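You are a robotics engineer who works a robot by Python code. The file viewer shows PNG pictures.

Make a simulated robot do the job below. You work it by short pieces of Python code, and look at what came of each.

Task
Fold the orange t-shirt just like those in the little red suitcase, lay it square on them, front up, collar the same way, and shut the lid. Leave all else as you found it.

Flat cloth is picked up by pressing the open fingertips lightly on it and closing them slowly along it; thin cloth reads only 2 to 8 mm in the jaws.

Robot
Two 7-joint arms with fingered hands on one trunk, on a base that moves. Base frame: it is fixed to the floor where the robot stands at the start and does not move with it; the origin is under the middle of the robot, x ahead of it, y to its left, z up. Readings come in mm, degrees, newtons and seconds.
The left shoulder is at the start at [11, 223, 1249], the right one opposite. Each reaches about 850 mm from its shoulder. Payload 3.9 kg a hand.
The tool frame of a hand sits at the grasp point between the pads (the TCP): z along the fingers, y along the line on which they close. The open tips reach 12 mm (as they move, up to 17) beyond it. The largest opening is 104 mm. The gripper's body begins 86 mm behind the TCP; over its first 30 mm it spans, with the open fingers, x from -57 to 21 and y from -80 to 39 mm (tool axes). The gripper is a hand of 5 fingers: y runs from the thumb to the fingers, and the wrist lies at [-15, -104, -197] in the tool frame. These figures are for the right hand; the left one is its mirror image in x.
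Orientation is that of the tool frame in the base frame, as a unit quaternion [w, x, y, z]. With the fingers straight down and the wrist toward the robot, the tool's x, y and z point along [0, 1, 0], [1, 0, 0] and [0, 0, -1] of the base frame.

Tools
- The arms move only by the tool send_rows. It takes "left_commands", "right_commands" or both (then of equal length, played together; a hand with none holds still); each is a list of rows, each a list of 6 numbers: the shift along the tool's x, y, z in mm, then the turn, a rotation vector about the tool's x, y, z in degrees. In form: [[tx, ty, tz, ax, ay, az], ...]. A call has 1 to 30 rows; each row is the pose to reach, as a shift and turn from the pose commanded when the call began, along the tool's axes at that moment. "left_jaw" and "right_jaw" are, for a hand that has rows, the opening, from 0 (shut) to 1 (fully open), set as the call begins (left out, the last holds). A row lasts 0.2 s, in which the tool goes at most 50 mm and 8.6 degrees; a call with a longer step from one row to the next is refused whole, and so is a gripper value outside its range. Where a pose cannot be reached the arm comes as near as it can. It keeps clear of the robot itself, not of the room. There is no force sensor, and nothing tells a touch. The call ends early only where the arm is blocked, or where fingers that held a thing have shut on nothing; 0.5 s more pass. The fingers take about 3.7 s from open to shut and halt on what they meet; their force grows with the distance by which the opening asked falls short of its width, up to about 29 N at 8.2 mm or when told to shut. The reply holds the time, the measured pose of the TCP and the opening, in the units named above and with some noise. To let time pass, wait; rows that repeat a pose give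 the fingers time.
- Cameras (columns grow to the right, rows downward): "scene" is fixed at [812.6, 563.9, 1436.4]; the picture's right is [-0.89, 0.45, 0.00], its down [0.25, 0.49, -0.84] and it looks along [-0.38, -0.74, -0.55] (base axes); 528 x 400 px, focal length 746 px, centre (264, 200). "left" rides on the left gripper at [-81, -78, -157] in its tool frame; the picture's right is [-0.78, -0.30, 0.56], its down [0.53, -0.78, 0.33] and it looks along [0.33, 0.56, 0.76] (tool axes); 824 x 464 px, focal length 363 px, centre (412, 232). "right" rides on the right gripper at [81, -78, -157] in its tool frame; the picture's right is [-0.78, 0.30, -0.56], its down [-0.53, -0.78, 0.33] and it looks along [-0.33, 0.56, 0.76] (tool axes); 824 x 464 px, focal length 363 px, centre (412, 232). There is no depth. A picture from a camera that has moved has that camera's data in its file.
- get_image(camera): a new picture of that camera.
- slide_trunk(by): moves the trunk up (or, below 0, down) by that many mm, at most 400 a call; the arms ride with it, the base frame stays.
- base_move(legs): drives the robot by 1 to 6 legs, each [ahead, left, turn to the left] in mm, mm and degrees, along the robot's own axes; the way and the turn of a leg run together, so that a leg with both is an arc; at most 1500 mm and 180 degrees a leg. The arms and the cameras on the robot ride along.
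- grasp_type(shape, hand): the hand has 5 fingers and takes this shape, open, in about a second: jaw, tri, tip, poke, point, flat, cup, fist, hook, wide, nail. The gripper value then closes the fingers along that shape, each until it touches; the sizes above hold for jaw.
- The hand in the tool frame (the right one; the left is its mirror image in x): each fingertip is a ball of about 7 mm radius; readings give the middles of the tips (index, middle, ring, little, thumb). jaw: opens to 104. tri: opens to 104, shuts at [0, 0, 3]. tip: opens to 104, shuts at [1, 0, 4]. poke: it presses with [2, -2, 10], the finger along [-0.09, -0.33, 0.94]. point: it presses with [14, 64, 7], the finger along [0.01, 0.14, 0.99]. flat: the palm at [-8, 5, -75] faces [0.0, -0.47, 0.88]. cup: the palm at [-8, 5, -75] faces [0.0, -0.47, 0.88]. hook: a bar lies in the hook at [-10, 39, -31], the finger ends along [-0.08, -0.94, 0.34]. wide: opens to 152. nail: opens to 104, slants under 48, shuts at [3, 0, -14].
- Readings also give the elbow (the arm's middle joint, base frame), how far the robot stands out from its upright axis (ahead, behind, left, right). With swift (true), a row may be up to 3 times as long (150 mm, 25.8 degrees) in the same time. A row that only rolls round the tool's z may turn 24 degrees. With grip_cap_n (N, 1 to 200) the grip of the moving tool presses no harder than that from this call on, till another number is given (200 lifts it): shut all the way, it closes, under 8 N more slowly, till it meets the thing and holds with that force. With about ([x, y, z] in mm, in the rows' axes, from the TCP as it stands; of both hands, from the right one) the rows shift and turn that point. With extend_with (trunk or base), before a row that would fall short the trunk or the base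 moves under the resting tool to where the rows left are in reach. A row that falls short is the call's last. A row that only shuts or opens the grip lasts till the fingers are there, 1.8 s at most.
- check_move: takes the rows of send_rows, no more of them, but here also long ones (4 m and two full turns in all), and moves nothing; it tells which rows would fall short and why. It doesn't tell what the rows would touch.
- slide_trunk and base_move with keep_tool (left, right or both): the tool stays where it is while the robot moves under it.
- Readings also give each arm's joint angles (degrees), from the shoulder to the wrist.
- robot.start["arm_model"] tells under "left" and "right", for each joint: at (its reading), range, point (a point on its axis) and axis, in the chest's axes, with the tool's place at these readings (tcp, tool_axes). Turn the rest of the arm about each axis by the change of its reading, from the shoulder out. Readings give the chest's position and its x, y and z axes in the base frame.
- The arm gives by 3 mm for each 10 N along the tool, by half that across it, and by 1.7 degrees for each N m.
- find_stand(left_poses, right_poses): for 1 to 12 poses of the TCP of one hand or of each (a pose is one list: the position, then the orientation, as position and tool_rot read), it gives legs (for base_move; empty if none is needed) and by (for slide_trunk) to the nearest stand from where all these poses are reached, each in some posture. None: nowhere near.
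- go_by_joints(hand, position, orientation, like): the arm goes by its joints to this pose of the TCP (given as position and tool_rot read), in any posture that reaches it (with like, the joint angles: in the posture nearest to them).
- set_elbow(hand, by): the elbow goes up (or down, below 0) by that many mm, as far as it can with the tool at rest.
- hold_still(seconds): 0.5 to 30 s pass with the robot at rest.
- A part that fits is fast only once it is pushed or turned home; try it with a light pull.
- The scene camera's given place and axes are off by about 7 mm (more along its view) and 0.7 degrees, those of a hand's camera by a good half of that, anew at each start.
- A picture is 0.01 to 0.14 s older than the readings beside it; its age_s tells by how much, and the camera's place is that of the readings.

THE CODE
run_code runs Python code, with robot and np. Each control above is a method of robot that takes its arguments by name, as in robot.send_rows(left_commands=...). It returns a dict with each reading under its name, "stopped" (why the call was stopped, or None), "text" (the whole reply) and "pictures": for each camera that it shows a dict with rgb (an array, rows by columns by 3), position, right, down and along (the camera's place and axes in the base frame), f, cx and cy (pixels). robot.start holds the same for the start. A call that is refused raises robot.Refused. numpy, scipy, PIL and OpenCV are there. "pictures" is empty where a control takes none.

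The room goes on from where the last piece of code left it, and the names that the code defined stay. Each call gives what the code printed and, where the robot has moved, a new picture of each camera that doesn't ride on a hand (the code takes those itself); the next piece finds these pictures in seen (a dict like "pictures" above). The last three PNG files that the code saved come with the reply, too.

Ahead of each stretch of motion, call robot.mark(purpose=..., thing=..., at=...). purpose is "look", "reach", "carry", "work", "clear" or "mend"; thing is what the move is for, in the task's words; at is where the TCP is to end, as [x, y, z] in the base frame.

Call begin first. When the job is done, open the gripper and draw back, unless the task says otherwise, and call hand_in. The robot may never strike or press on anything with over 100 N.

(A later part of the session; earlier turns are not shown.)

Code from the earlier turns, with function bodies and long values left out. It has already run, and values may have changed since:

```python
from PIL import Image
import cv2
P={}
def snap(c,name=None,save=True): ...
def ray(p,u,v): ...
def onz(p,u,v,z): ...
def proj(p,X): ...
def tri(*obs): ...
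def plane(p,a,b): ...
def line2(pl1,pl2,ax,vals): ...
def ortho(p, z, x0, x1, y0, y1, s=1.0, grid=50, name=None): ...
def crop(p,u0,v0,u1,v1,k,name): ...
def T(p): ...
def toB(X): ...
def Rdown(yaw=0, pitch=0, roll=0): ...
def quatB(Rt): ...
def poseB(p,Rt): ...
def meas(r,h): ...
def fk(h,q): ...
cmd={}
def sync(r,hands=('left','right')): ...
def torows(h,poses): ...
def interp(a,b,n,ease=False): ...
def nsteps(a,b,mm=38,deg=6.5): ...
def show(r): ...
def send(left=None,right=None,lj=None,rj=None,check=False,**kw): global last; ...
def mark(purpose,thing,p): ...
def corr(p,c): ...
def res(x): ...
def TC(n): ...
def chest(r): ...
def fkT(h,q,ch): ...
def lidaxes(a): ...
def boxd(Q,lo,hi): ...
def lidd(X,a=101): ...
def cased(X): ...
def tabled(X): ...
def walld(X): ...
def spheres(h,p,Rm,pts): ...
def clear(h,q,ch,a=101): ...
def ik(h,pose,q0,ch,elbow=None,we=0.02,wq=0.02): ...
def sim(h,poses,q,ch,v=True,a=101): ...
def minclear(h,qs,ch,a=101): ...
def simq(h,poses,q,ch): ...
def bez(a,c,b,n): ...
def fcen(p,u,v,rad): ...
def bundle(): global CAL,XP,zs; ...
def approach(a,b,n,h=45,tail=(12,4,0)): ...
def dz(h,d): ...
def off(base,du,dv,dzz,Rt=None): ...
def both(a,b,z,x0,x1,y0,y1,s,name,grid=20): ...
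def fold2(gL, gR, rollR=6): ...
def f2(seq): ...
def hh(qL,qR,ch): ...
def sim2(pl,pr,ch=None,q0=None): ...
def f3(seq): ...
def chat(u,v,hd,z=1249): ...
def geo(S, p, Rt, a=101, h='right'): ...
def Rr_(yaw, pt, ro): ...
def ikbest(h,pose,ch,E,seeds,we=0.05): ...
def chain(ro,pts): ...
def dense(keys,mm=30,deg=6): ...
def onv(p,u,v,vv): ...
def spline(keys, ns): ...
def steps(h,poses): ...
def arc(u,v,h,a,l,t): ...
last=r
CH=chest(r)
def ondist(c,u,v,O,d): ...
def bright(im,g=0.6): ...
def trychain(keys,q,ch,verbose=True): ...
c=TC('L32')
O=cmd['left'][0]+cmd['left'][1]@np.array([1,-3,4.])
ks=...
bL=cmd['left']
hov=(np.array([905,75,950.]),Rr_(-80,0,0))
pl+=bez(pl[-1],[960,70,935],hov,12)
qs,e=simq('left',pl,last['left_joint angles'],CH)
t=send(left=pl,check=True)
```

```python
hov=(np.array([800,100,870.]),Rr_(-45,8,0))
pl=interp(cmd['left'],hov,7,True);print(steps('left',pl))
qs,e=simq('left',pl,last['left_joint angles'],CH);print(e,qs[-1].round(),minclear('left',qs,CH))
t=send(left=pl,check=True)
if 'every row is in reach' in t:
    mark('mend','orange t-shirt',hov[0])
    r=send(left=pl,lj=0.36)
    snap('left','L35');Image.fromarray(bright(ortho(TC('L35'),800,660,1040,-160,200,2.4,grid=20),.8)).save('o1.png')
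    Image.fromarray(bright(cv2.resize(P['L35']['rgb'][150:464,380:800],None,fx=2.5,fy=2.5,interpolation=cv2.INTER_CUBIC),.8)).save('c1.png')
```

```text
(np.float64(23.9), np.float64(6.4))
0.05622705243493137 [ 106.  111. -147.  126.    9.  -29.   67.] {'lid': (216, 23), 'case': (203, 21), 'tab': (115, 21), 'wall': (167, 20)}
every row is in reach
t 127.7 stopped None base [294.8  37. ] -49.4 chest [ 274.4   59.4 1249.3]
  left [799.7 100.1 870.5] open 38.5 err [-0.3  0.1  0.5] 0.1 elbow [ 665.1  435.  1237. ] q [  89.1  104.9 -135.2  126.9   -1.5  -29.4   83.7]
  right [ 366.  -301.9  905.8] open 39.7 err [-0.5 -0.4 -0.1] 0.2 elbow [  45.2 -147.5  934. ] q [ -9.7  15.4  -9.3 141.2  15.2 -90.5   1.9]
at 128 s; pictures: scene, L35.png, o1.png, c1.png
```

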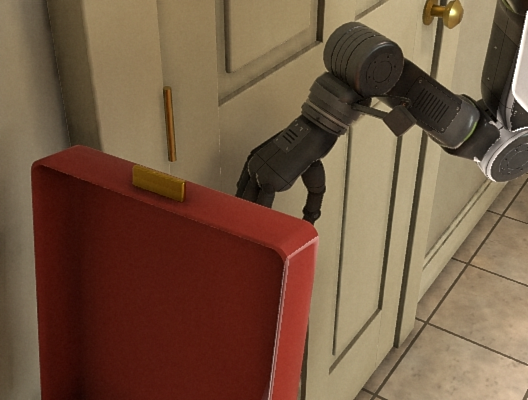

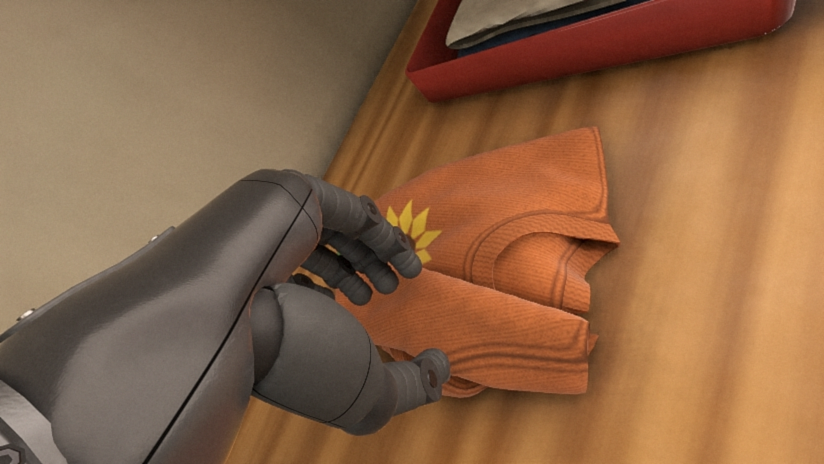

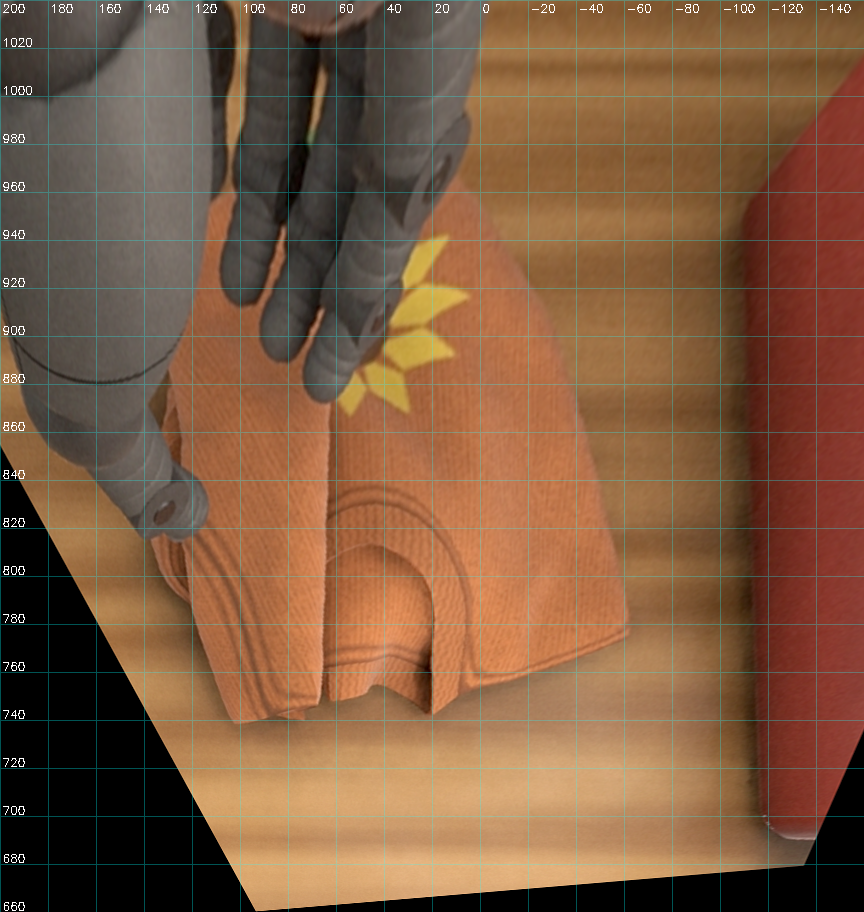

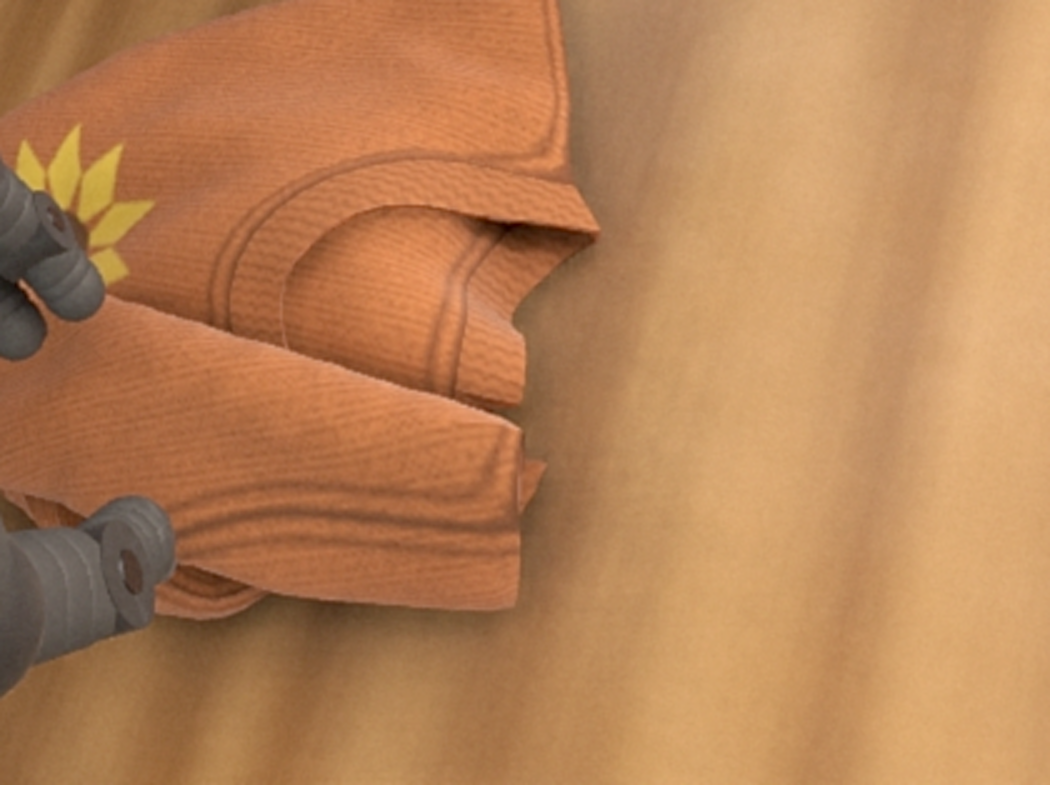

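```python
a,b=TC('L34'),TC('L35')
for n,pa,pb in [('tubeR',(781,251),(588,321)),('tubeSeam',(796,279),(586,356)),('shR',(613,137),(597,127)),('colR',(705,200),(620,242)),('neck',(614,252),(465,275)),('petal',(574,295),(443,231))]:
    print(n,tri((a,*pa),(b,*pb)))
for st in [(240,170,0),(245,130,0)]:
    q=np.array(last['left_joint angles']);print(st)
    for s in np.linspace(0,1,11)[1:]:
        ch=chat(294.8+(st[0]-294.8)*s,37+(st[1]-37)*s,-49.4*(1-s))
        q,e=ik('left',cmd['left'],q,ch)
        if round(s*10)%2==0: print('  ',round(e),q.round(),fkT('left',q,ch)[2][3],clear('right',last['right_joint angles'],ch))
Image.fromarray(bright(cv2.resize(P['L34']['rgb'][120:450,430:824],None,fx=2.6,fy=2.6,interpolation=cv2.INTER_CUBIC),.8)).save('c1.png')
```

```text
tubeR (array([738.5,  71.6, 825.4]), [array([1. , 1.4]), array([ 0.3, -1.8])])
tubeSeam (array([738. ,  86.2, 815.8]), [array([1.1, 1.3]), array([ 0.3, -1.7])])
shR (array([775.6, -63.4, 798.3]), [array([0.1, 0.8]), array([ 0.3, -1. ])])
colR (array([745.5,  13.7, 787.8]), [array([0.5, 1.1]), array([ 0.4, -1.4])])
neck (array([812.5,  54.4, 832.6]), [array([11.7, 17. ]), array([  1.5, -21. ])])
petal (array([848.9,  46.7, 818.7]), [array([ -3.6, -12.7]), array([-4.4, 12.4])])
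(240, 170, 0)
   0 [  90.   82. -133.  120.    4.  -32.   89.] [ 681.3  439.5 1237.1] {'lid': (152, 21), 'case': (257, 21), 'tab': (164, 21), 'wall': (92, 20)}
   0 [  90.   61. -131.  110.   11.  -30.   89.] [ 674.9  437.  1238.9] {'lid': (108, 21), 'case': (217, 21), 'tab': (151, 21), 'wall': (148, 20)}
   0 [  91.   41. -130.   99.   19.  -26.   88.] [ 652.5  429.3 1241.9] {'lid': (71, 21), 'case': (185, 21), 'tab': (147, 21), 'wall': (184, 5)}
   0 [  92.   22. -132.   85.   28.  -18.   86.] [ 618.9  411.9 1247. ] {'lid': (39, 20), 'case': (161, 20), 'tab': (147, 21), 'wall': (192, 5)}
   0 [  93.   -1. -141.   68.   40.   -7.   86.] [ 573.9  375.2 1254.6] {'lid': (89, 16), 'case': (174, 20), 'tab': (147, 21), 'wall': (210, 5)}
(245, 130, 0)
   0 [  91.   83. -134.  120.    4.  -31.   88.] [ 676.2  438.6 1237.1] {'lid': (151, 21), 'case': (256, 21), 'tab': (164, 21), 'wall': (84, 20)}
   0 [  91.   64. -131.  111.   10.  -29.   88.] [ 668.5  435.3 1239.4] {'lid': (107, 21), 'case': (216, 21), 'tab': (150, 21), 'wall': (132, 20)}
   0 [  91.   45. -130.  101.   17.  -25.   87.] [ 647.3  426.8 1242.9] {'lid': (68, 21), 'case': (183, 21), 'tab': (147, 21), 'wall': (160, 5)}
   0 [  92.   27. -132.   88.   25.  -18.   86.] [ 616.7  409.5 1248.4] {'lid': (29, 20), 'case': (157, 20), 'tab': (147, 21), 'wall': (160, 5)}
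   0 [  93.    7. -138.   74.   34.   -8.   86.] [ 578.1  377.9 1255.3] {'lid': (51, 18), 'case': (151, 20), 'tab': (147, 21), 'wall': (170, 5)}
at 128 s; pictures: c1.png
```

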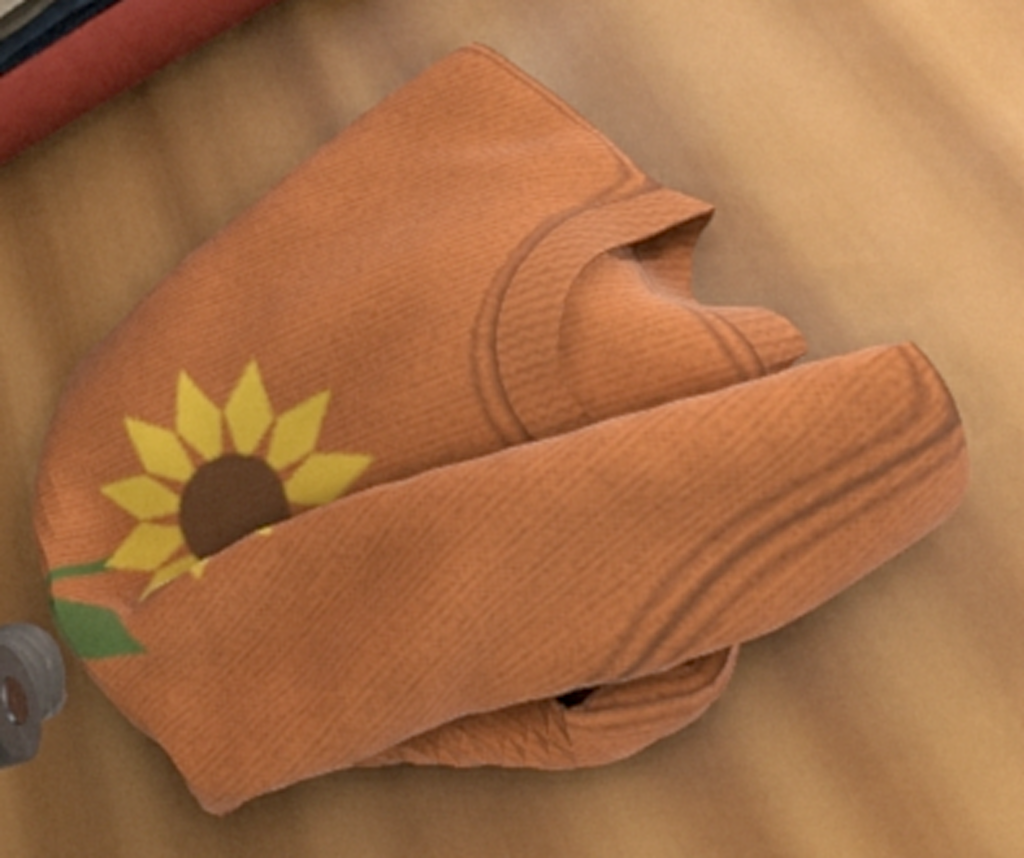

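```python
A_=arc(294.8,37,-49.4,-119,130.5,49.4);print(A_[-1],np.linalg.norm(A_[:,:2]-[545,328],axis=1).min())
qL=np.array(last['left_joint angles']);qR=np.array(last['right_joint angles'])
print([(clear('right',qR,chat(*a))['lid'][0],clear('right',qR,chat(*a))['wall'][0],clear('left',qL,chat(*a))['tab'][0]) for a in A_])
chA=chat(*A_[-1]);print(fkT('left',qL,chA)[0],fkT('left',qL,chA)[2][3],fkT('right',qR,chA)[0])
pre=(np.array([752,90,900.]),Rr_(-80,0,0))
q1,e=ik('left',pre,[50,10,-50,60,65,-75,-40],chA,elbow=np.array([500,380,1080]),we=0.1);print(q1,e)
qs=[qL*(1-t)+q1*t for t in np.linspace(0,1,11)]
for q in qs: print(fkT('left',q,chA)[0],hh(q,qR,chA))
```

```text
[242.9 200.1   0. ] 321.0847333288105
[(200, 46, 118), (169, 72, 118), (140, 100, 118), (113, 132, 118), (90, 165, 118), (69, 201, 118), (52, 208, 118), (35, 214, 118), (49, 221, 118), (81, 230, 118), (115, 240, 118)]
[523.3 623.  873.4] [ 178.2  741.1 1237.2] [543.5  31.6 906.6]
[ 52.1  -3.9 -45.9  58.5  56.8 -71.3 -40.8] 0.20264971786369326
[523.3 623.  873.4] (336, 0, 0)
[589.5 649.  882.3] (336, 0, 0)
[661.3 647.3 896.4] (336, 0, 0)
[729.1 619.7 910.5] (336, 0, 0)
[785.7 570.9 921. ] (336, 0, 0)
[826.2 506.9 925.8] (335, 23, 19)
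[848.6 432.8 924.3] (288, 23, 19)
[852.  352.1 917.5] (240, 23, 19)
[836.7 267.  908. ] (195, 23, 19)
[803.  178.9 900.3] (155, 23, 19)
[752.1  89.9 900. ] (120, 23, 19)
at 128 s; pictures: none, as the robot has not moved
```

```python
mark('mend','orange t-shirt',pre[0])
r=robot.base_move(legs=[[-119,130.5,49.4]]);last=r;sync(r);show(r);CH=chest(r)
pb=poseB(*pre)
r=robot.go_by_joints(hand='left',position=pb[:3],orientation=pb[3:],like=[float(x) for x in q1]);last=r;cmd['left']=pre;show(r);CH=chest(r)
snap('left','L36');snap('right','R36')
Image.fromarray(bright(cv2.resize(P['R36']['rgb'][0:260,240:600],None,fx=2.8,fy=2.8,interpolation=cv2.INTER_CUBIC),.9)).save('c1.png')
```

```text
t 130.4 stopped None base [240.4 197.8] -0.2 chest [ 212.9  200.8 1249.3]
  left [526.8 623.4 870.5] open 38.5 err [0. 0. 0.] 0.0 elbow [ 185.1  743.3 1237. ] q [  89.   104.7 -135.1  126.9   -1.2  -29.4   83.5]
  right [545.6  32.5 905.6] open 39.7 err [0. 0. 0.] 0.0 elbow [ 217.5 -107.7  935. ] q [ -9.6  15.5  -9.2 141.2  15.4 -90.5   1.9]
t 134.9 stopped None base [240.4 197.9] -0.2 chest [ 214.3  198.6 1249.9]
  left [752.2  89.3 900.4] open 38.5 err [ 0.2 -0.7  0.4] 0.2 elbow [ 531.1  405.  1074. ] q [ 55.8   0.1 -55.5  60.5  64.6 -66.6 -36.8]
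  right [545.8  31.7 905.2] open 39.7 err [ 0.2 -0.8 -0.4] 0.2 elbow [ 216.7 -107.2  935. ] q [ -9.8  15.4  -9.4 141.3  15.1 -90.4   2. ]
at 135 s; pictures: scene, L36.png, R36.png, c1.png
```

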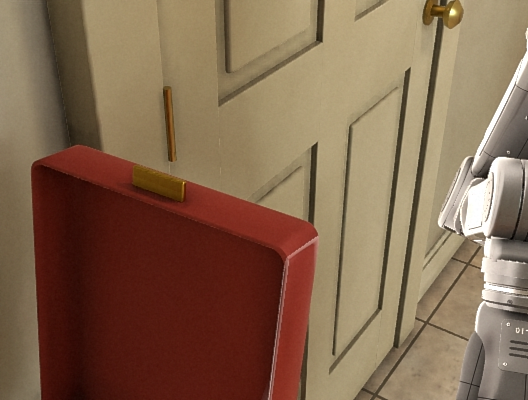

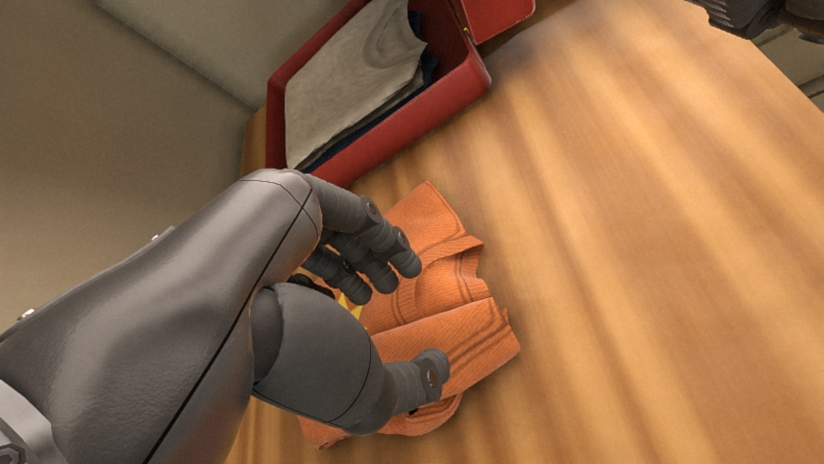

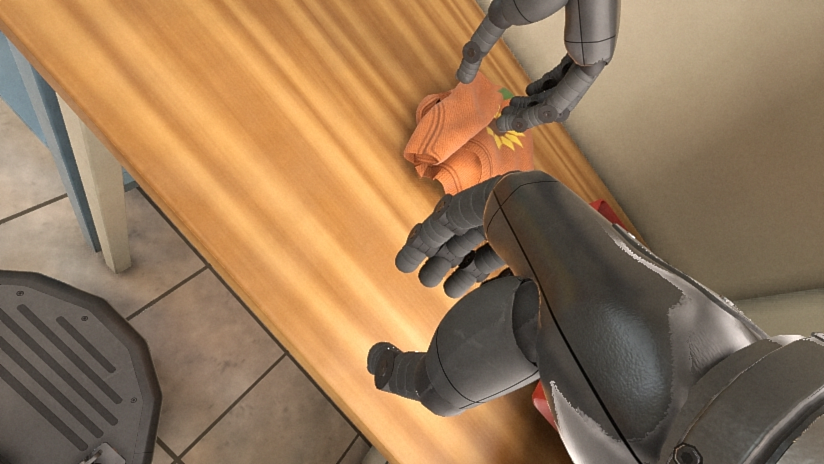

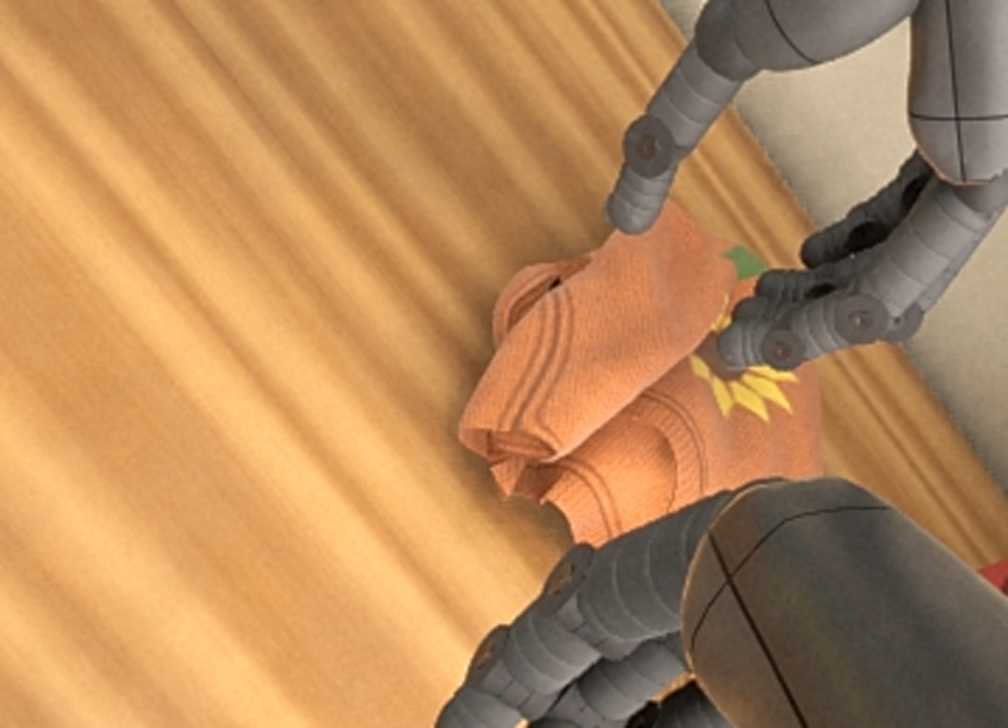

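```python
GL=(np.array([751,75,814.]),Rr_(-85,0,0))
pl=interp(cmd['left'],(GL[0]+[0,0,14],GL[1]),4,True)+[(GL[0]+[0,0,4],GL[1]),GL]
mark('mend','orange t-shirt',GL[0])
r=send(left=pl)
r=send(left=[GL],lj=0,grip_cap_n=18);print(r['left_fingertips'])
snap('left','L37');snap('right','R37')
Image.fromarray(bright(cv2.resize(P['R37']['rgb'][40:240,340:600],None,fx=4,fy=4,interpolation=cv2.INTER_CUBIC),.9)).save('c1.png')
```

```text
t 136.5 stopped None base [240.4 197.9] -0.2 chest [ 214.4  198.4 1249.6]
  left [751.3  75.2 814. ] open 38.5 err [0.3 0.2 0. ] 0.2 elbow [ 530.2  371.9 1080. ] q [ 57.3  -5.4 -68.5  40.   80.9 -53.9 -54.4]
  right [545.8  31.6 905. ] open 39.7 err [ 0.2 -0.9 -0.6] 0.2 elbow [ 216.7 -107.2  935. ] q [ -9.8  15.4  -9.4 141.3  15.1 -90.5   2. ]
t 139.0 stopped None base [240.4 197.9] -0.2 chest [ 214.4  198.4 1249.6]
  left [751.1  75.1 814.1] open 0.0 err [0.1 0.1 0.1] 0.2 elbow [ 530.7  372.8 1080. ] q [ 57.3  -5.4 -68.5  40.1  80.9 -53.9 -54.3]
  right [545.9  31.6 905.2] open 39.7 err [ 0.3 -0.9 -0.4] 0.2 elbow [ 216.7 -107.2  935. ] q [ -9.8  15.4  -9.4 141.4  15.1 -90.5   2. ]
[[-8.6, 3.2, 3.7], [12.6, 1.9, 4.7], [27.7, -0.2, 1.3], [42.6, 1.8, -11.9], [0.4, -9.9, 4.5]]
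at 139 s; pictures: scene, L37.png, R37.png, c1.png
```

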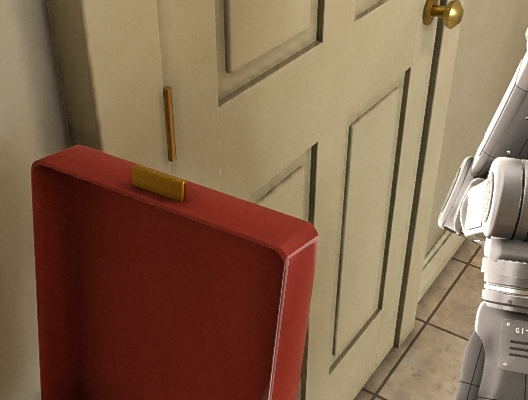

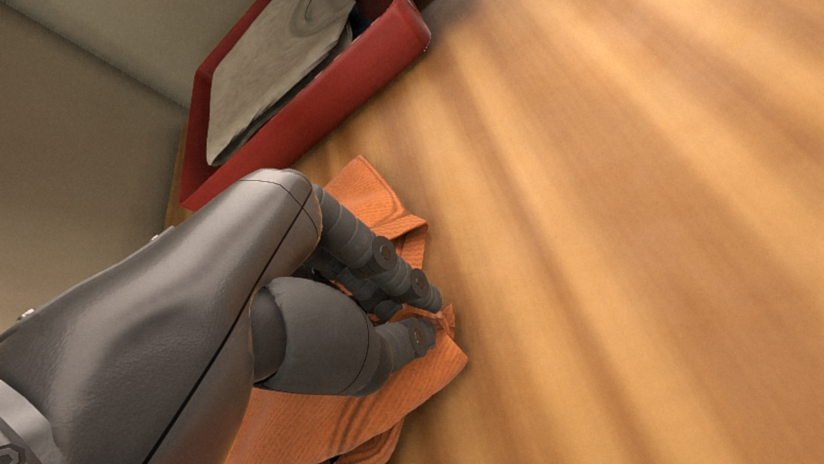

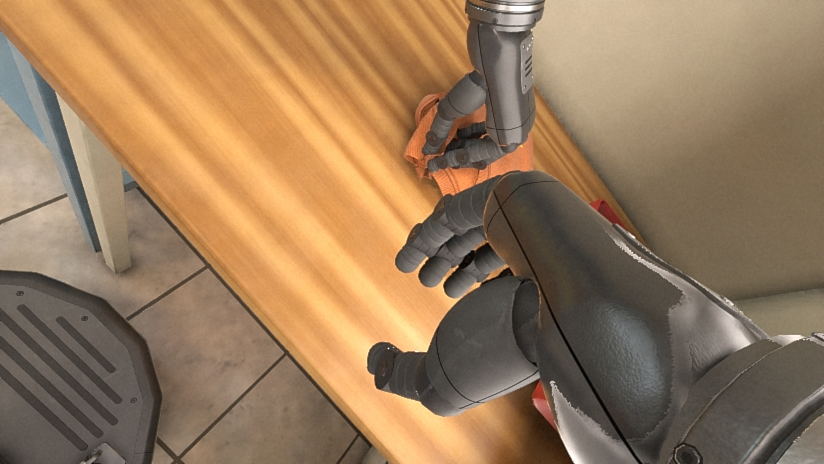

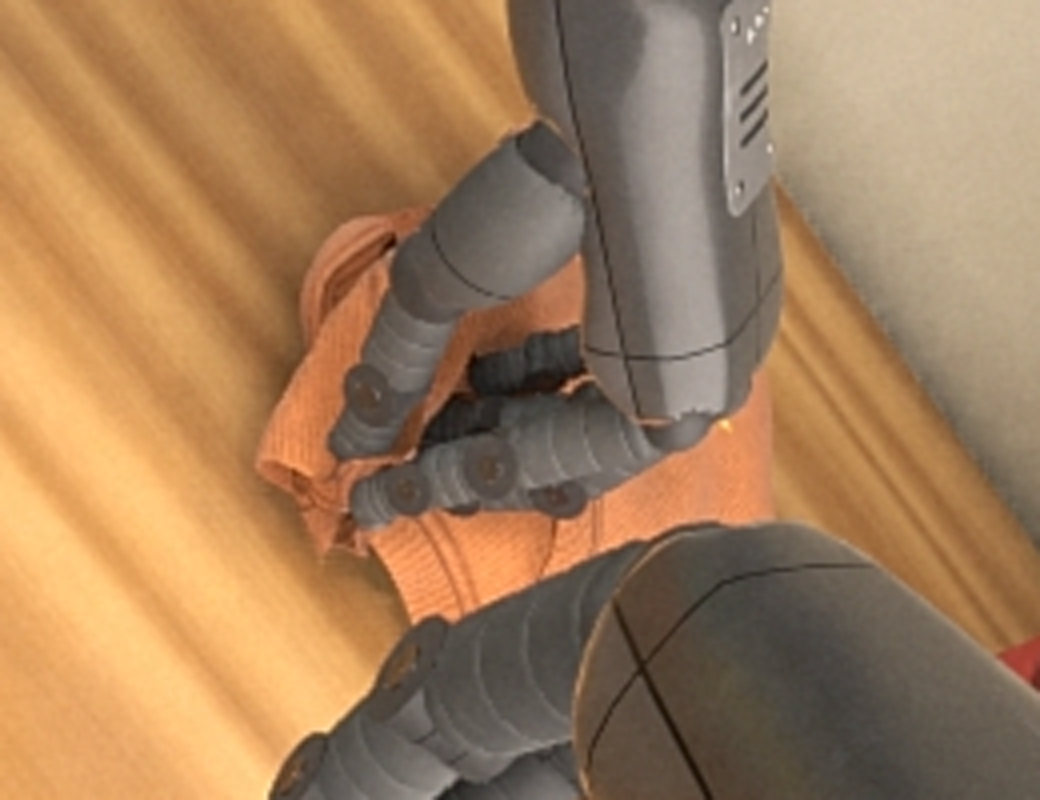

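```python
print(list(P.keys())[-10:])
snap('left','L50');snap('right','R50')
```

```text
['L30', 'L31', 'L32', 'L33', 'L34', 'L35', 'L36', 'R36', 'L37', 'R37']
at 139 s; pictures: L50.png, R50.png
```

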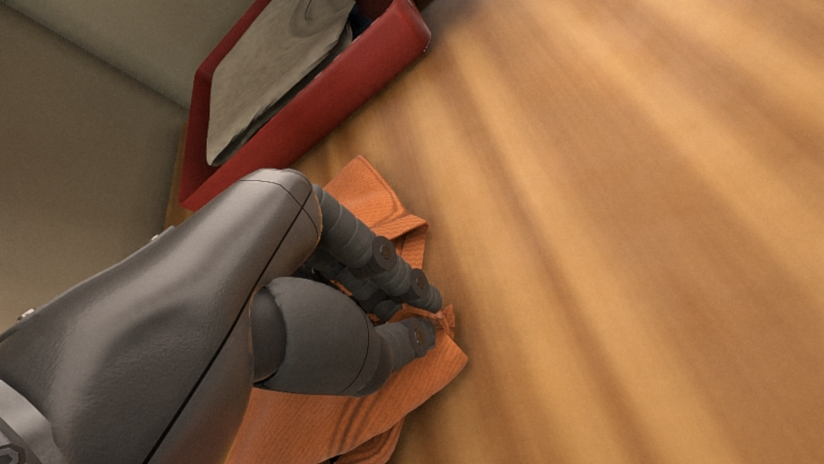

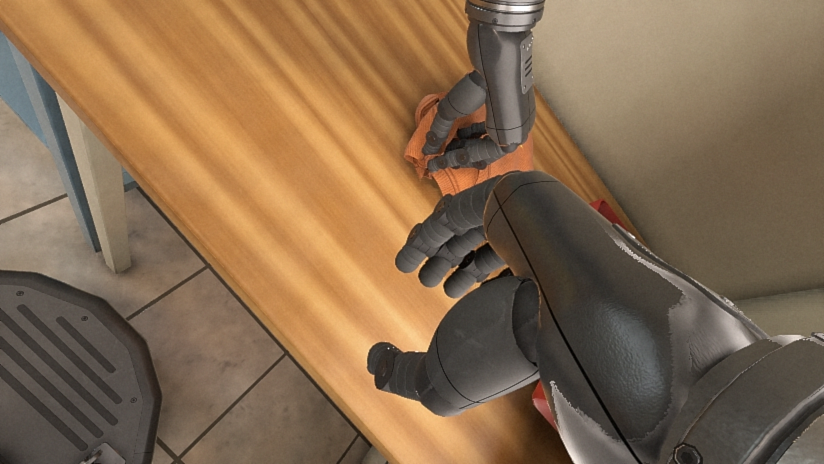

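```python
CH=chest(last)
k=[cmd['left'],(np.array([752,95,838.]),Rr_(-83,0,0)),(np.array([756,165,842.]),Rr_(-75,0,0))]
pl=spline(k,[2,4])
print(steps('left',pl))
qs,e=simq('left',pl,last['left_joint angles'],CH);print(e,qs[-1].round(),fkT('left',qs[-1],CH)[2][3])
mark('mend','orange t-shirt',pl[-1][0])
r=send(left=pl)
snap('left','L51');snap('right','R51')
```

```text
(np.float64(20.0), np.float64(2.2))
0.003214197324666386 [ 56.  13. -68.  64.  76. -54. -36.] [ 523.8  475.9 1073.4]
t 141.0 stopped None base [240.4 197.9] -0.2 chest [ 214.4  199.1 1249.4]
  left [756.3 165.3 842.2] open 0.0 err [0.3 0.3 0.2] 0.3 elbow [ 529.8  481.3 1081. ] q [ 57.6  13.9 -72.2  64.8  78.5 -52.1 -35.4]
  right [545.9  32.1 905.3] open 39.7 err [ 0.2 -0.4 -0.3] 0.2 elbow [ 217.5 -107.7  934. ] q [ -9.7  15.4  -9.4 141.4  15.1 -90.6   2. ]
at 141 s; pictures: scene, L51.png, R51.png
```

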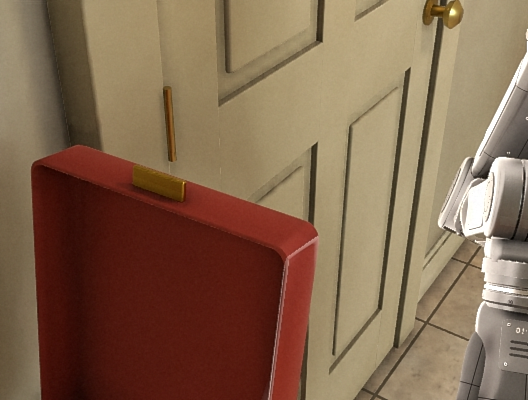

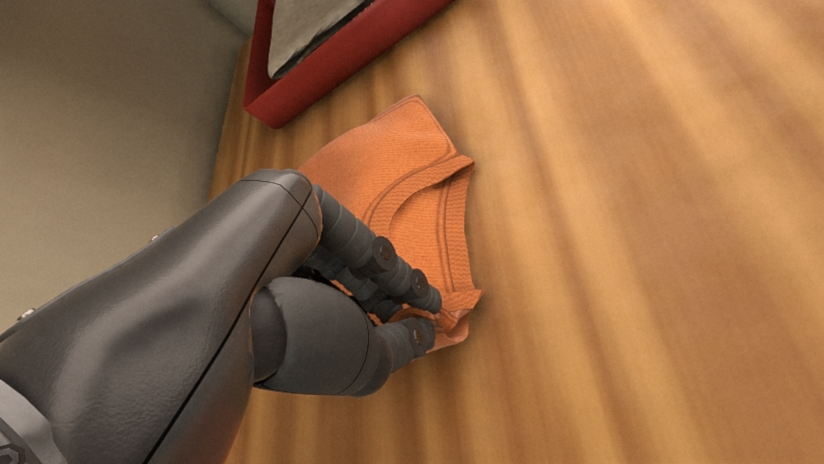

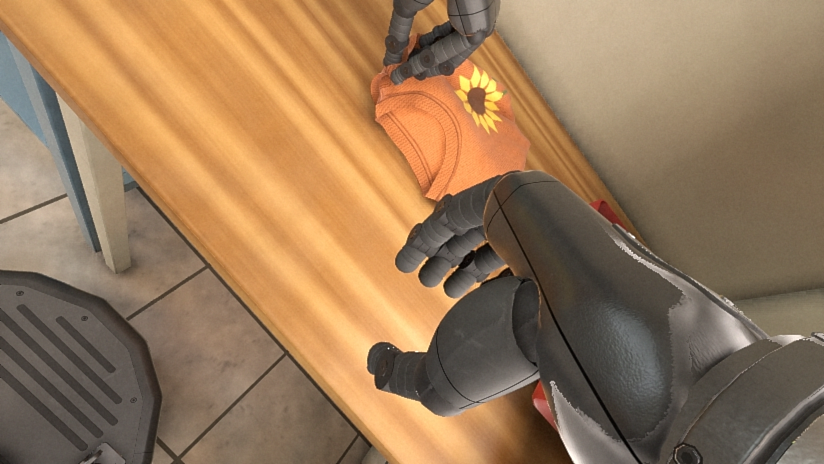

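```python
both('L51','R51',790,660,1040,-140,260,1.5,'o51',grid=20)
crop(P['L51'],340,200,540,380,4,'c51L');crop(P['R51'],340,20,560,220,4,'c51R')
```

```text
at 141 s; pictures: o51.png, c51L.png, c51R.png
```

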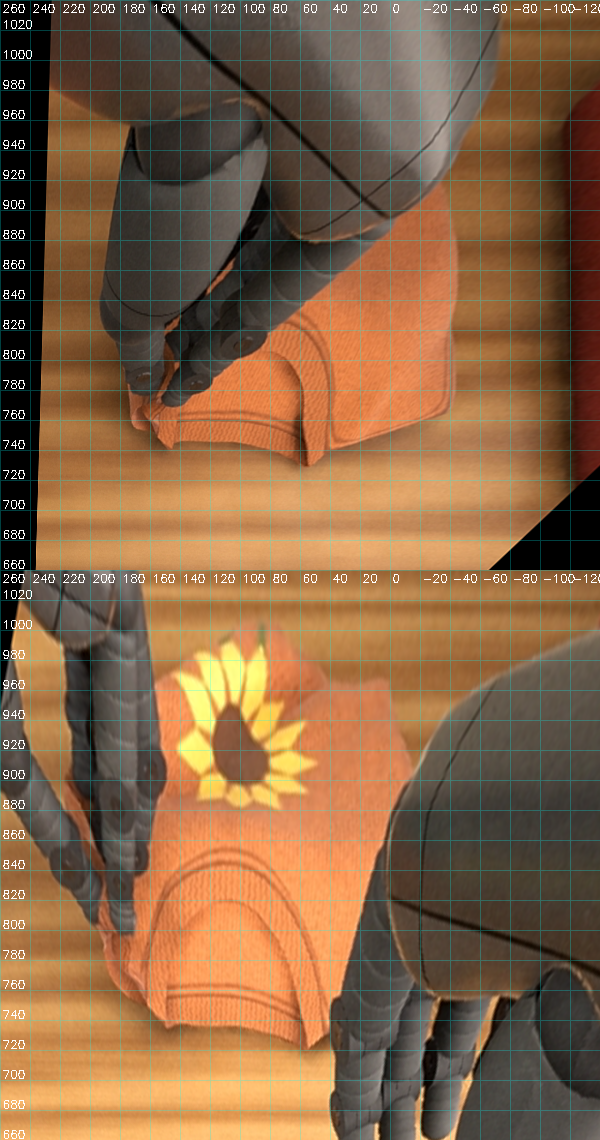

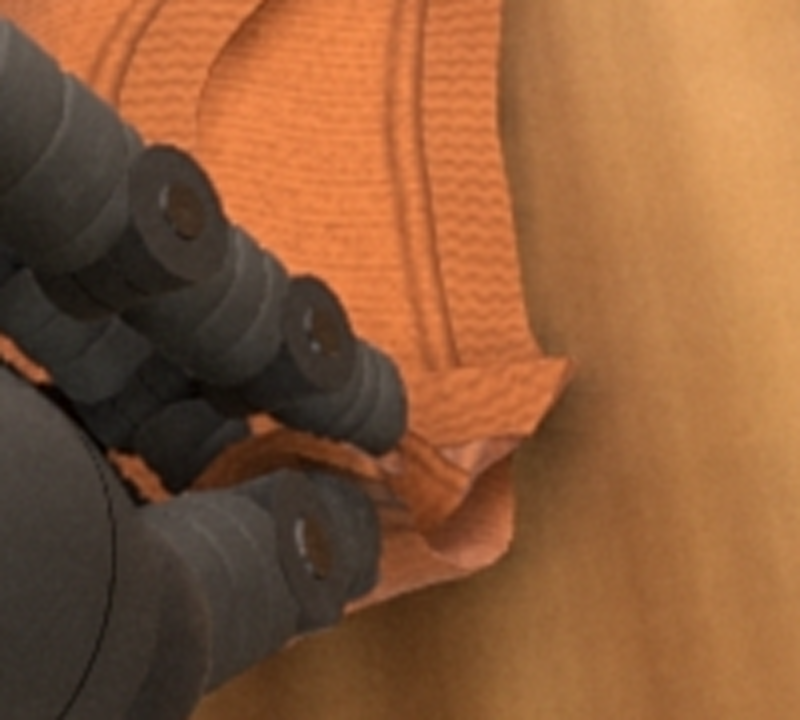

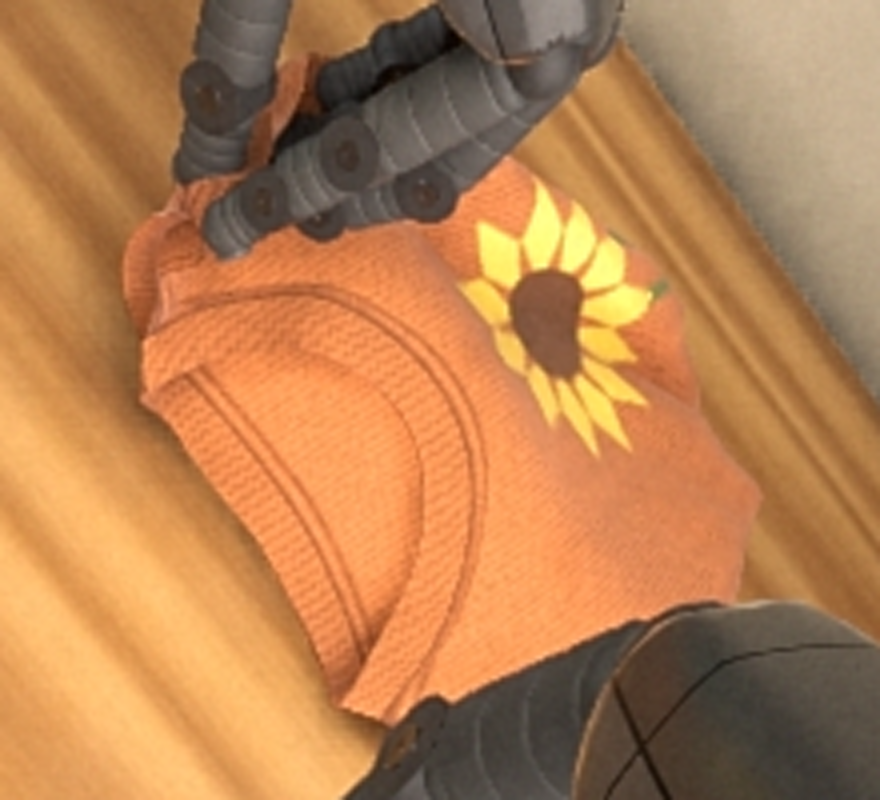

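```python
pl=interp(cmd['left'],(np.array([762,248,852.]),Rr_(-65,0,0)),6,True)
pr=interp(cmd['right'],(np.array([665,55,870.]),Rr_(8,0,0)),6,True)
print(steps('left',pl),steps('right',pr))
sim2(pl,pr)
```

```text
(np.float64(17.1), np.float64(2.0)) (np.float64(25.8), np.float64(2.4))
L 0.0 [ 56.  27. -70.  75.  76. -51. -26.] [ 506.7  549.  1086.7] {'lid': (270, 21), 'case': (260, 21), 'tab': (84, 21), 'wall': (296, 20)}
R 0.0 [  7.   6. -14. 117.   2. -85.   8.] [307.  -54.3 927.4] {'lid': (105, 13), 'case': (157, 20), 'tab': (111, 21), 'wall': (248, 5)}
hands (115, 23, 23)
at 141 s; pictures: none, as the robot has not moved
```

```python
mark('mend','orange t-shirt',pl[-1][0])
r=send(left=pl,right=pr,rj=0.42)
snap('left','L52');snap('right','R52')
both('L52','R52',795,660,1040,-100,300,1.5,'o52',grid=20)
```

```text
t 143.7 stopped None base [240.4 197.9] -0.2 chest [ 215.   199.8 1249.4]
  left [762.4 247.6 852. ] open 0.0 err [ 0.4 -0.4  0. ] 0.2 elbow [ 508.3  551.  1085. ] q [ 55.8  26.4 -70.2  75.8  75.2 -50.8 -25.9]
  right [666.   55.3 869.4] open 43.0 err [ 1.   0.3 -0.6] 0.3 elbow [314.9 -86.3 934. ] q [  8.1  12.1 -18.6 117.1   5.9 -84.1  15. ]
at 144 s; pictures: scene, L52.png, R52.png, o52.png
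```

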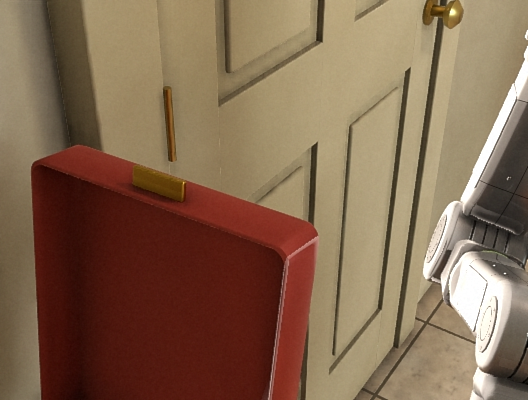

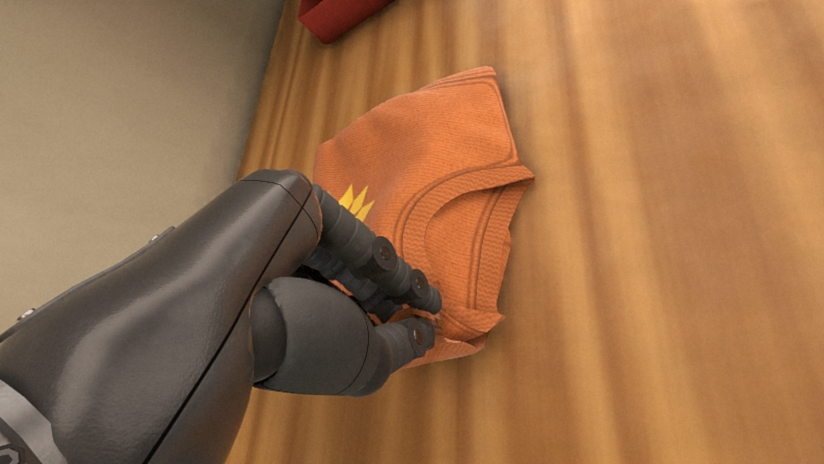

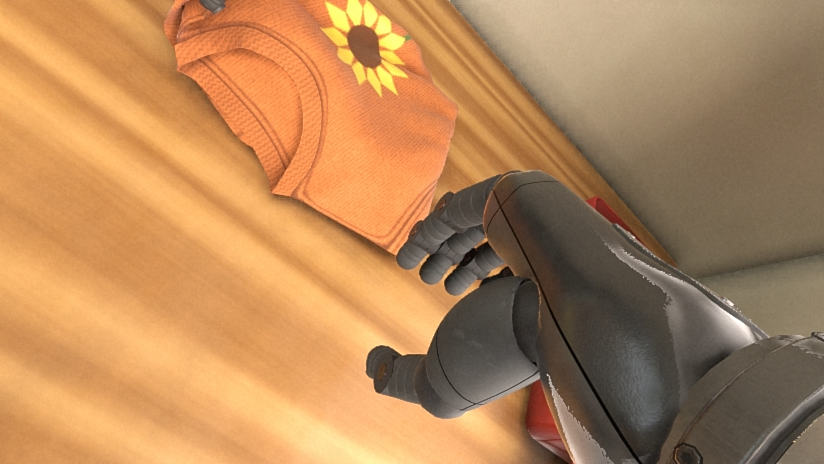

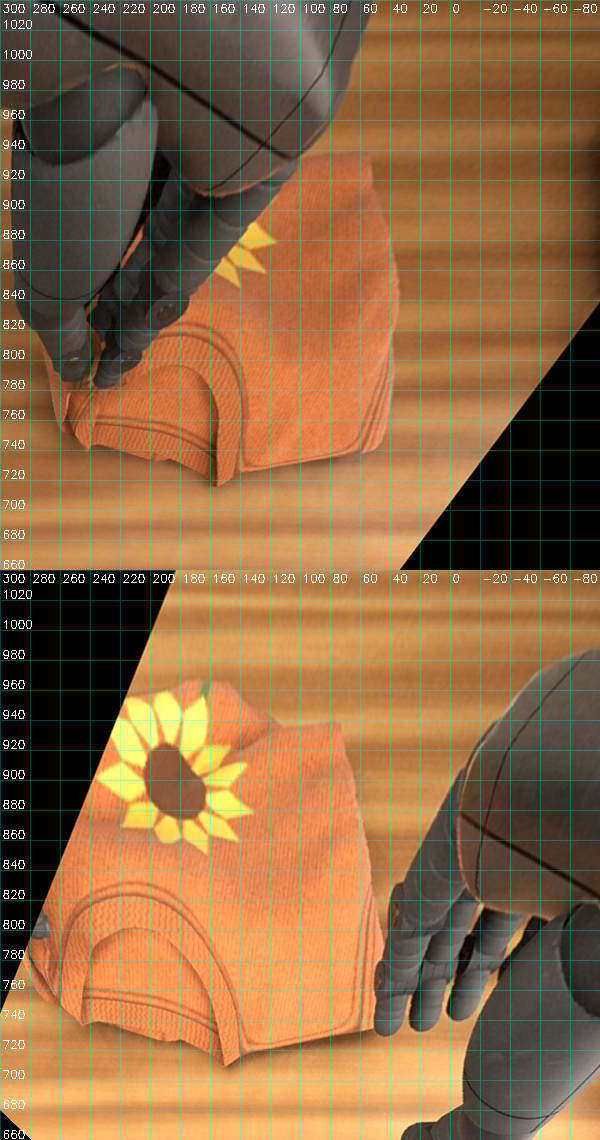

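```python
crop(P['L52'],440,50,560,200,6,'c52L');crop(P['R52'],250,150,430,280,6,'c52R')
```

```text
at 144 s; pictures: c52L.png, c52R.png
```

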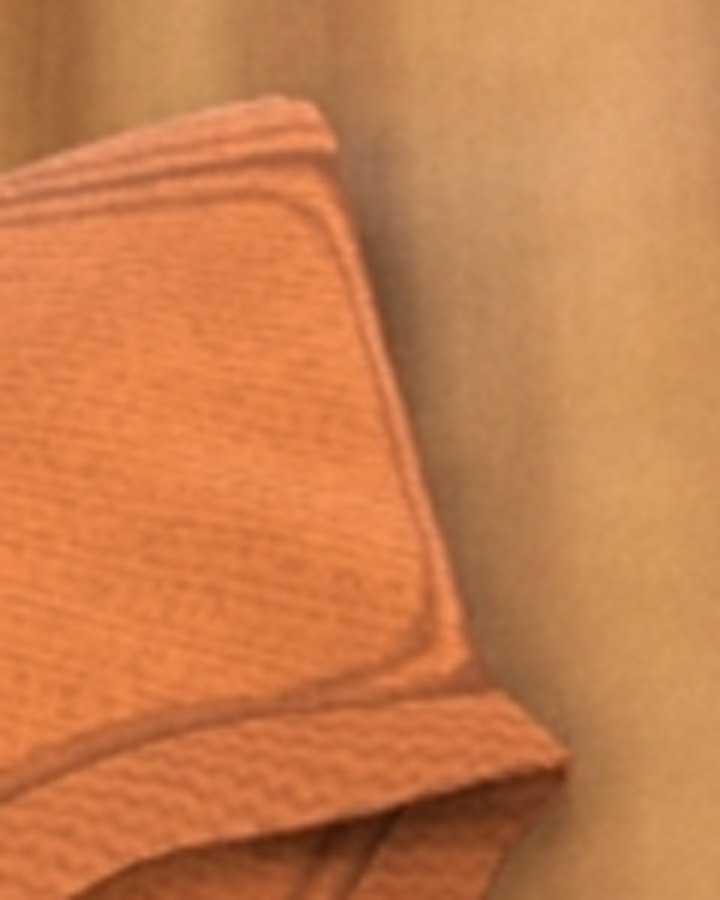

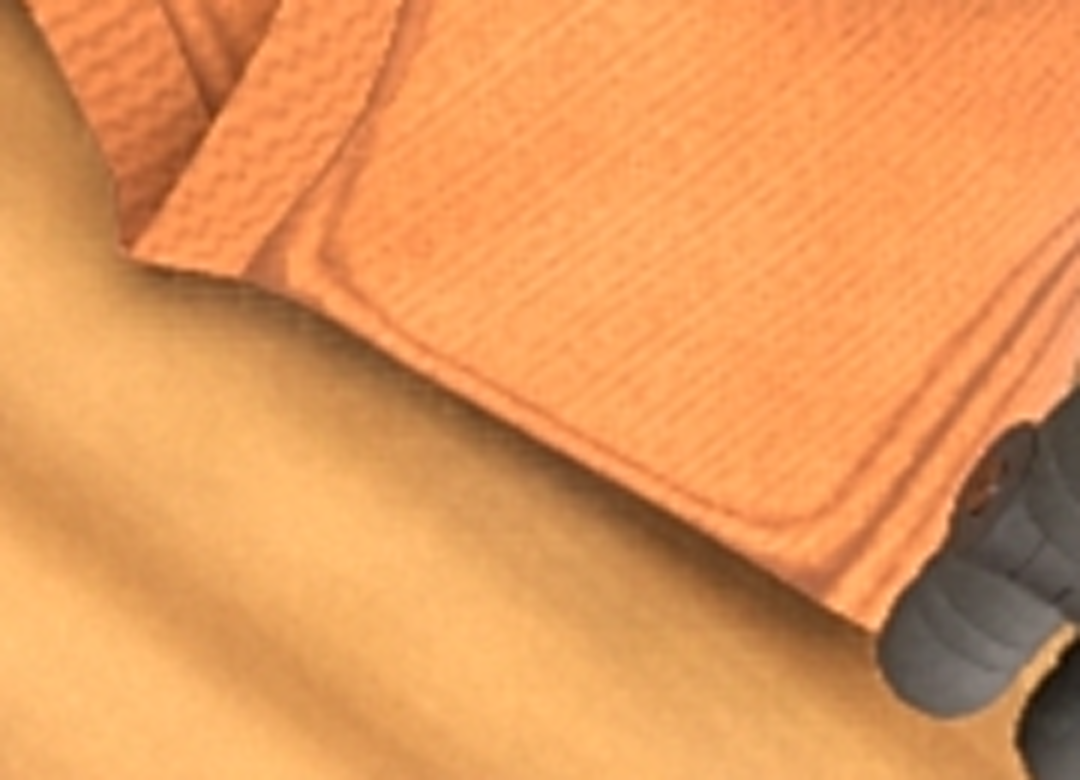

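```python
L=TC('L52');Rc=TC('R52')
for nm,a,b in [('tip',(567,765),(127,250)),('neck',(495,688),(245,276)),('arm',(335,160),(828,590))]:
    print(nm,tri((L,440+a[0]/6,50+a[1]/6),(Rc,250+b[0]/6,150+b[1]/6)))
```

```text
tip (array([716.6, 151. , 784.7]), [array([2.2, 0.6]), array([ 1.9, -1. ])])
neck (array([723.7, 139.2, 785.3]), [array([2.2, 0.6]), array([ 1.9, -1.1])])
arm (array([738.5,  57.5, 790.7]), [array([0.9, 0.3]), array([ 0.8, -0.6])])
at 144 s; pictures: none, as the robot has not moved
```

```python
CH=chest(last)
gR=(np.array([739,90,791.]),Rr_(10,0,0))
pr=approach(cmd['right'],gR,5,h=45)
print(steps('right',pr)); sim2([cmd['left']]*len(pr),pr)
mark('mend','orange t-shirt',gR[0])
r=send(right=pr,rj=0.30)
snap('left','L53');snap('right','R53')
```

```text
(np.float64(32.2), np.float64(0.4))
L 0.0 [ 56.  26. -70.  75.  75. -51. -26.] [ 507.1  549.7 1085.4] {'lid': (345, 21), 'case': (334, 21), 'tab': (93, 21), 'wall': (296, 20)}
R 0.0 [ 16.   7. -22.  90.   4. -67.  13.] [360.8 -54.3 941.3] {'lid': (112, 11), 'case': (162, 20), 'tab': (32, 21), 'wall': (274, 5)}
hands (68, 23, 23)
t 145.9 stopped None base [240.4 197.8] -0.2 chest [ 213.9  200.3 1250. ]
  left [761.4 248.2 852.7] open 0.0 err [-0.6  0.2  0.7] 0.2 elbow [ 507.4  551.5 1086. ] q [ 55.8  26.5 -70.2  75.8  75.1 -50.8 -25.9]
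  right [741.9  91.3 797.6] open 30.4 err [2.9 1.3 6.6] 1.1 elbow [374.1 -86.5 952. ] q [ 19.3  12.8 -29.9  91.1   7.6 -65.5  21.4]
at 146 s; pictures: scene, L53.png, R53.png
```

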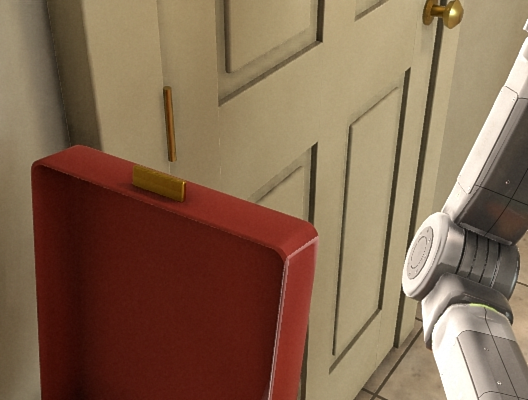

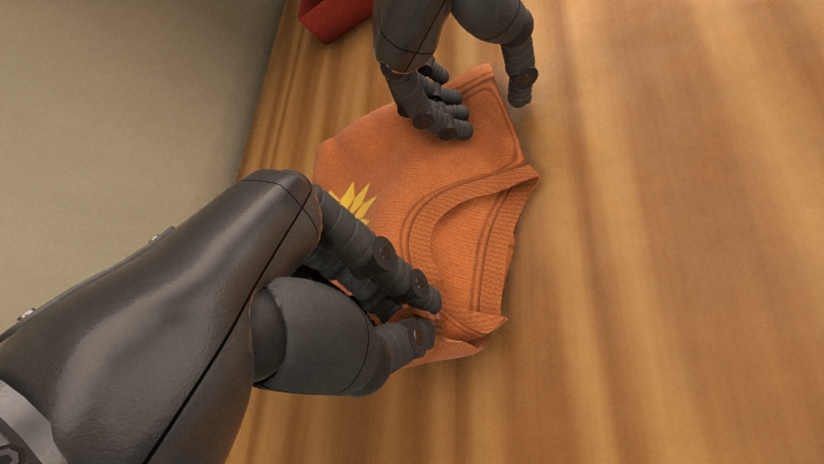

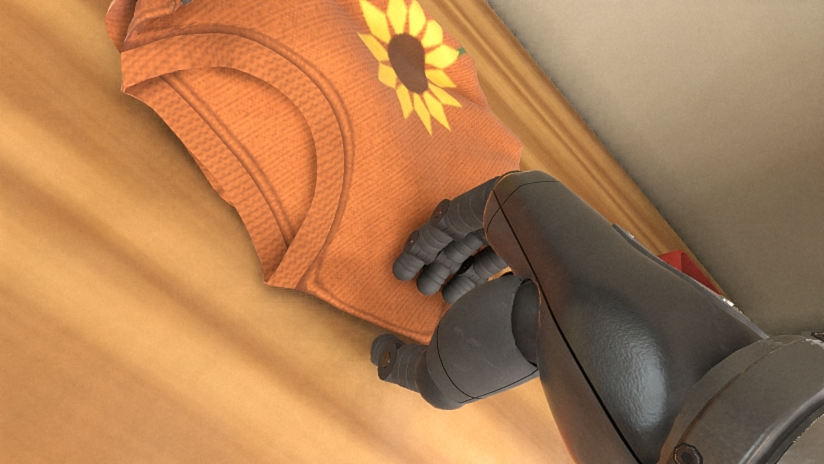

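```python
g1=(np.array([741,90.5,793.5]),Rr_(10,8,0))
r=send(right=interp(cmd['right'],g1,2))
g2=(np.array([738,90,793.5]),Rr_(10,8,0))
r=send(right=interp(cmd['right'],g2,6),rj=0,grip_cap_n=18)
snap('left','L54');snap('right','R54')
crop(P['L54'],400,20,580,200,4,'c54L')
```

```text
t 146.9 stopped None base [240.4 197.8] -0.2 chest [ 214.4  200.  1250. ]
  left [761.8 248.2 852.8] open 0.0 err [-0.2  0.2  0.8] 0.2 elbow [ 507.4  551.5 1086. ] q [ 55.8  26.5 -70.2  75.8  75.1 -50.8 -25.8]
  right [742.1  91.3 795.6] open 31.8 err [1.1 0.8 2.1] 0.5 elbow [349.9 -91.9 945. ] q [ 14.8  13.8 -29.7  93.8   2.5 -57.1  23.4]
t 150.2 stopped None base [240.4 197.9] -0.2 chest [ 215.1  200.1 1249.9]
  left [762.3 248.1 852.4] open 0.0 err [0.3 0.1 0.4] 0.2 elbow [ 507.4  551.5 1086. ] q [ 55.8  26.5 -70.2  75.8  75.1 -50.8 -25.8]
  right [740.3  90.7 794.6] open 0.0 err [2.3 0.7 1.1] 0.3 elbow [349.4 -92.8 944. ] q [ 14.6  13.9 -29.7  94.1   2.6 -57.6  23.4]
at 150 s; pictures: scene, L54.png, R54.png, c54L.png
```

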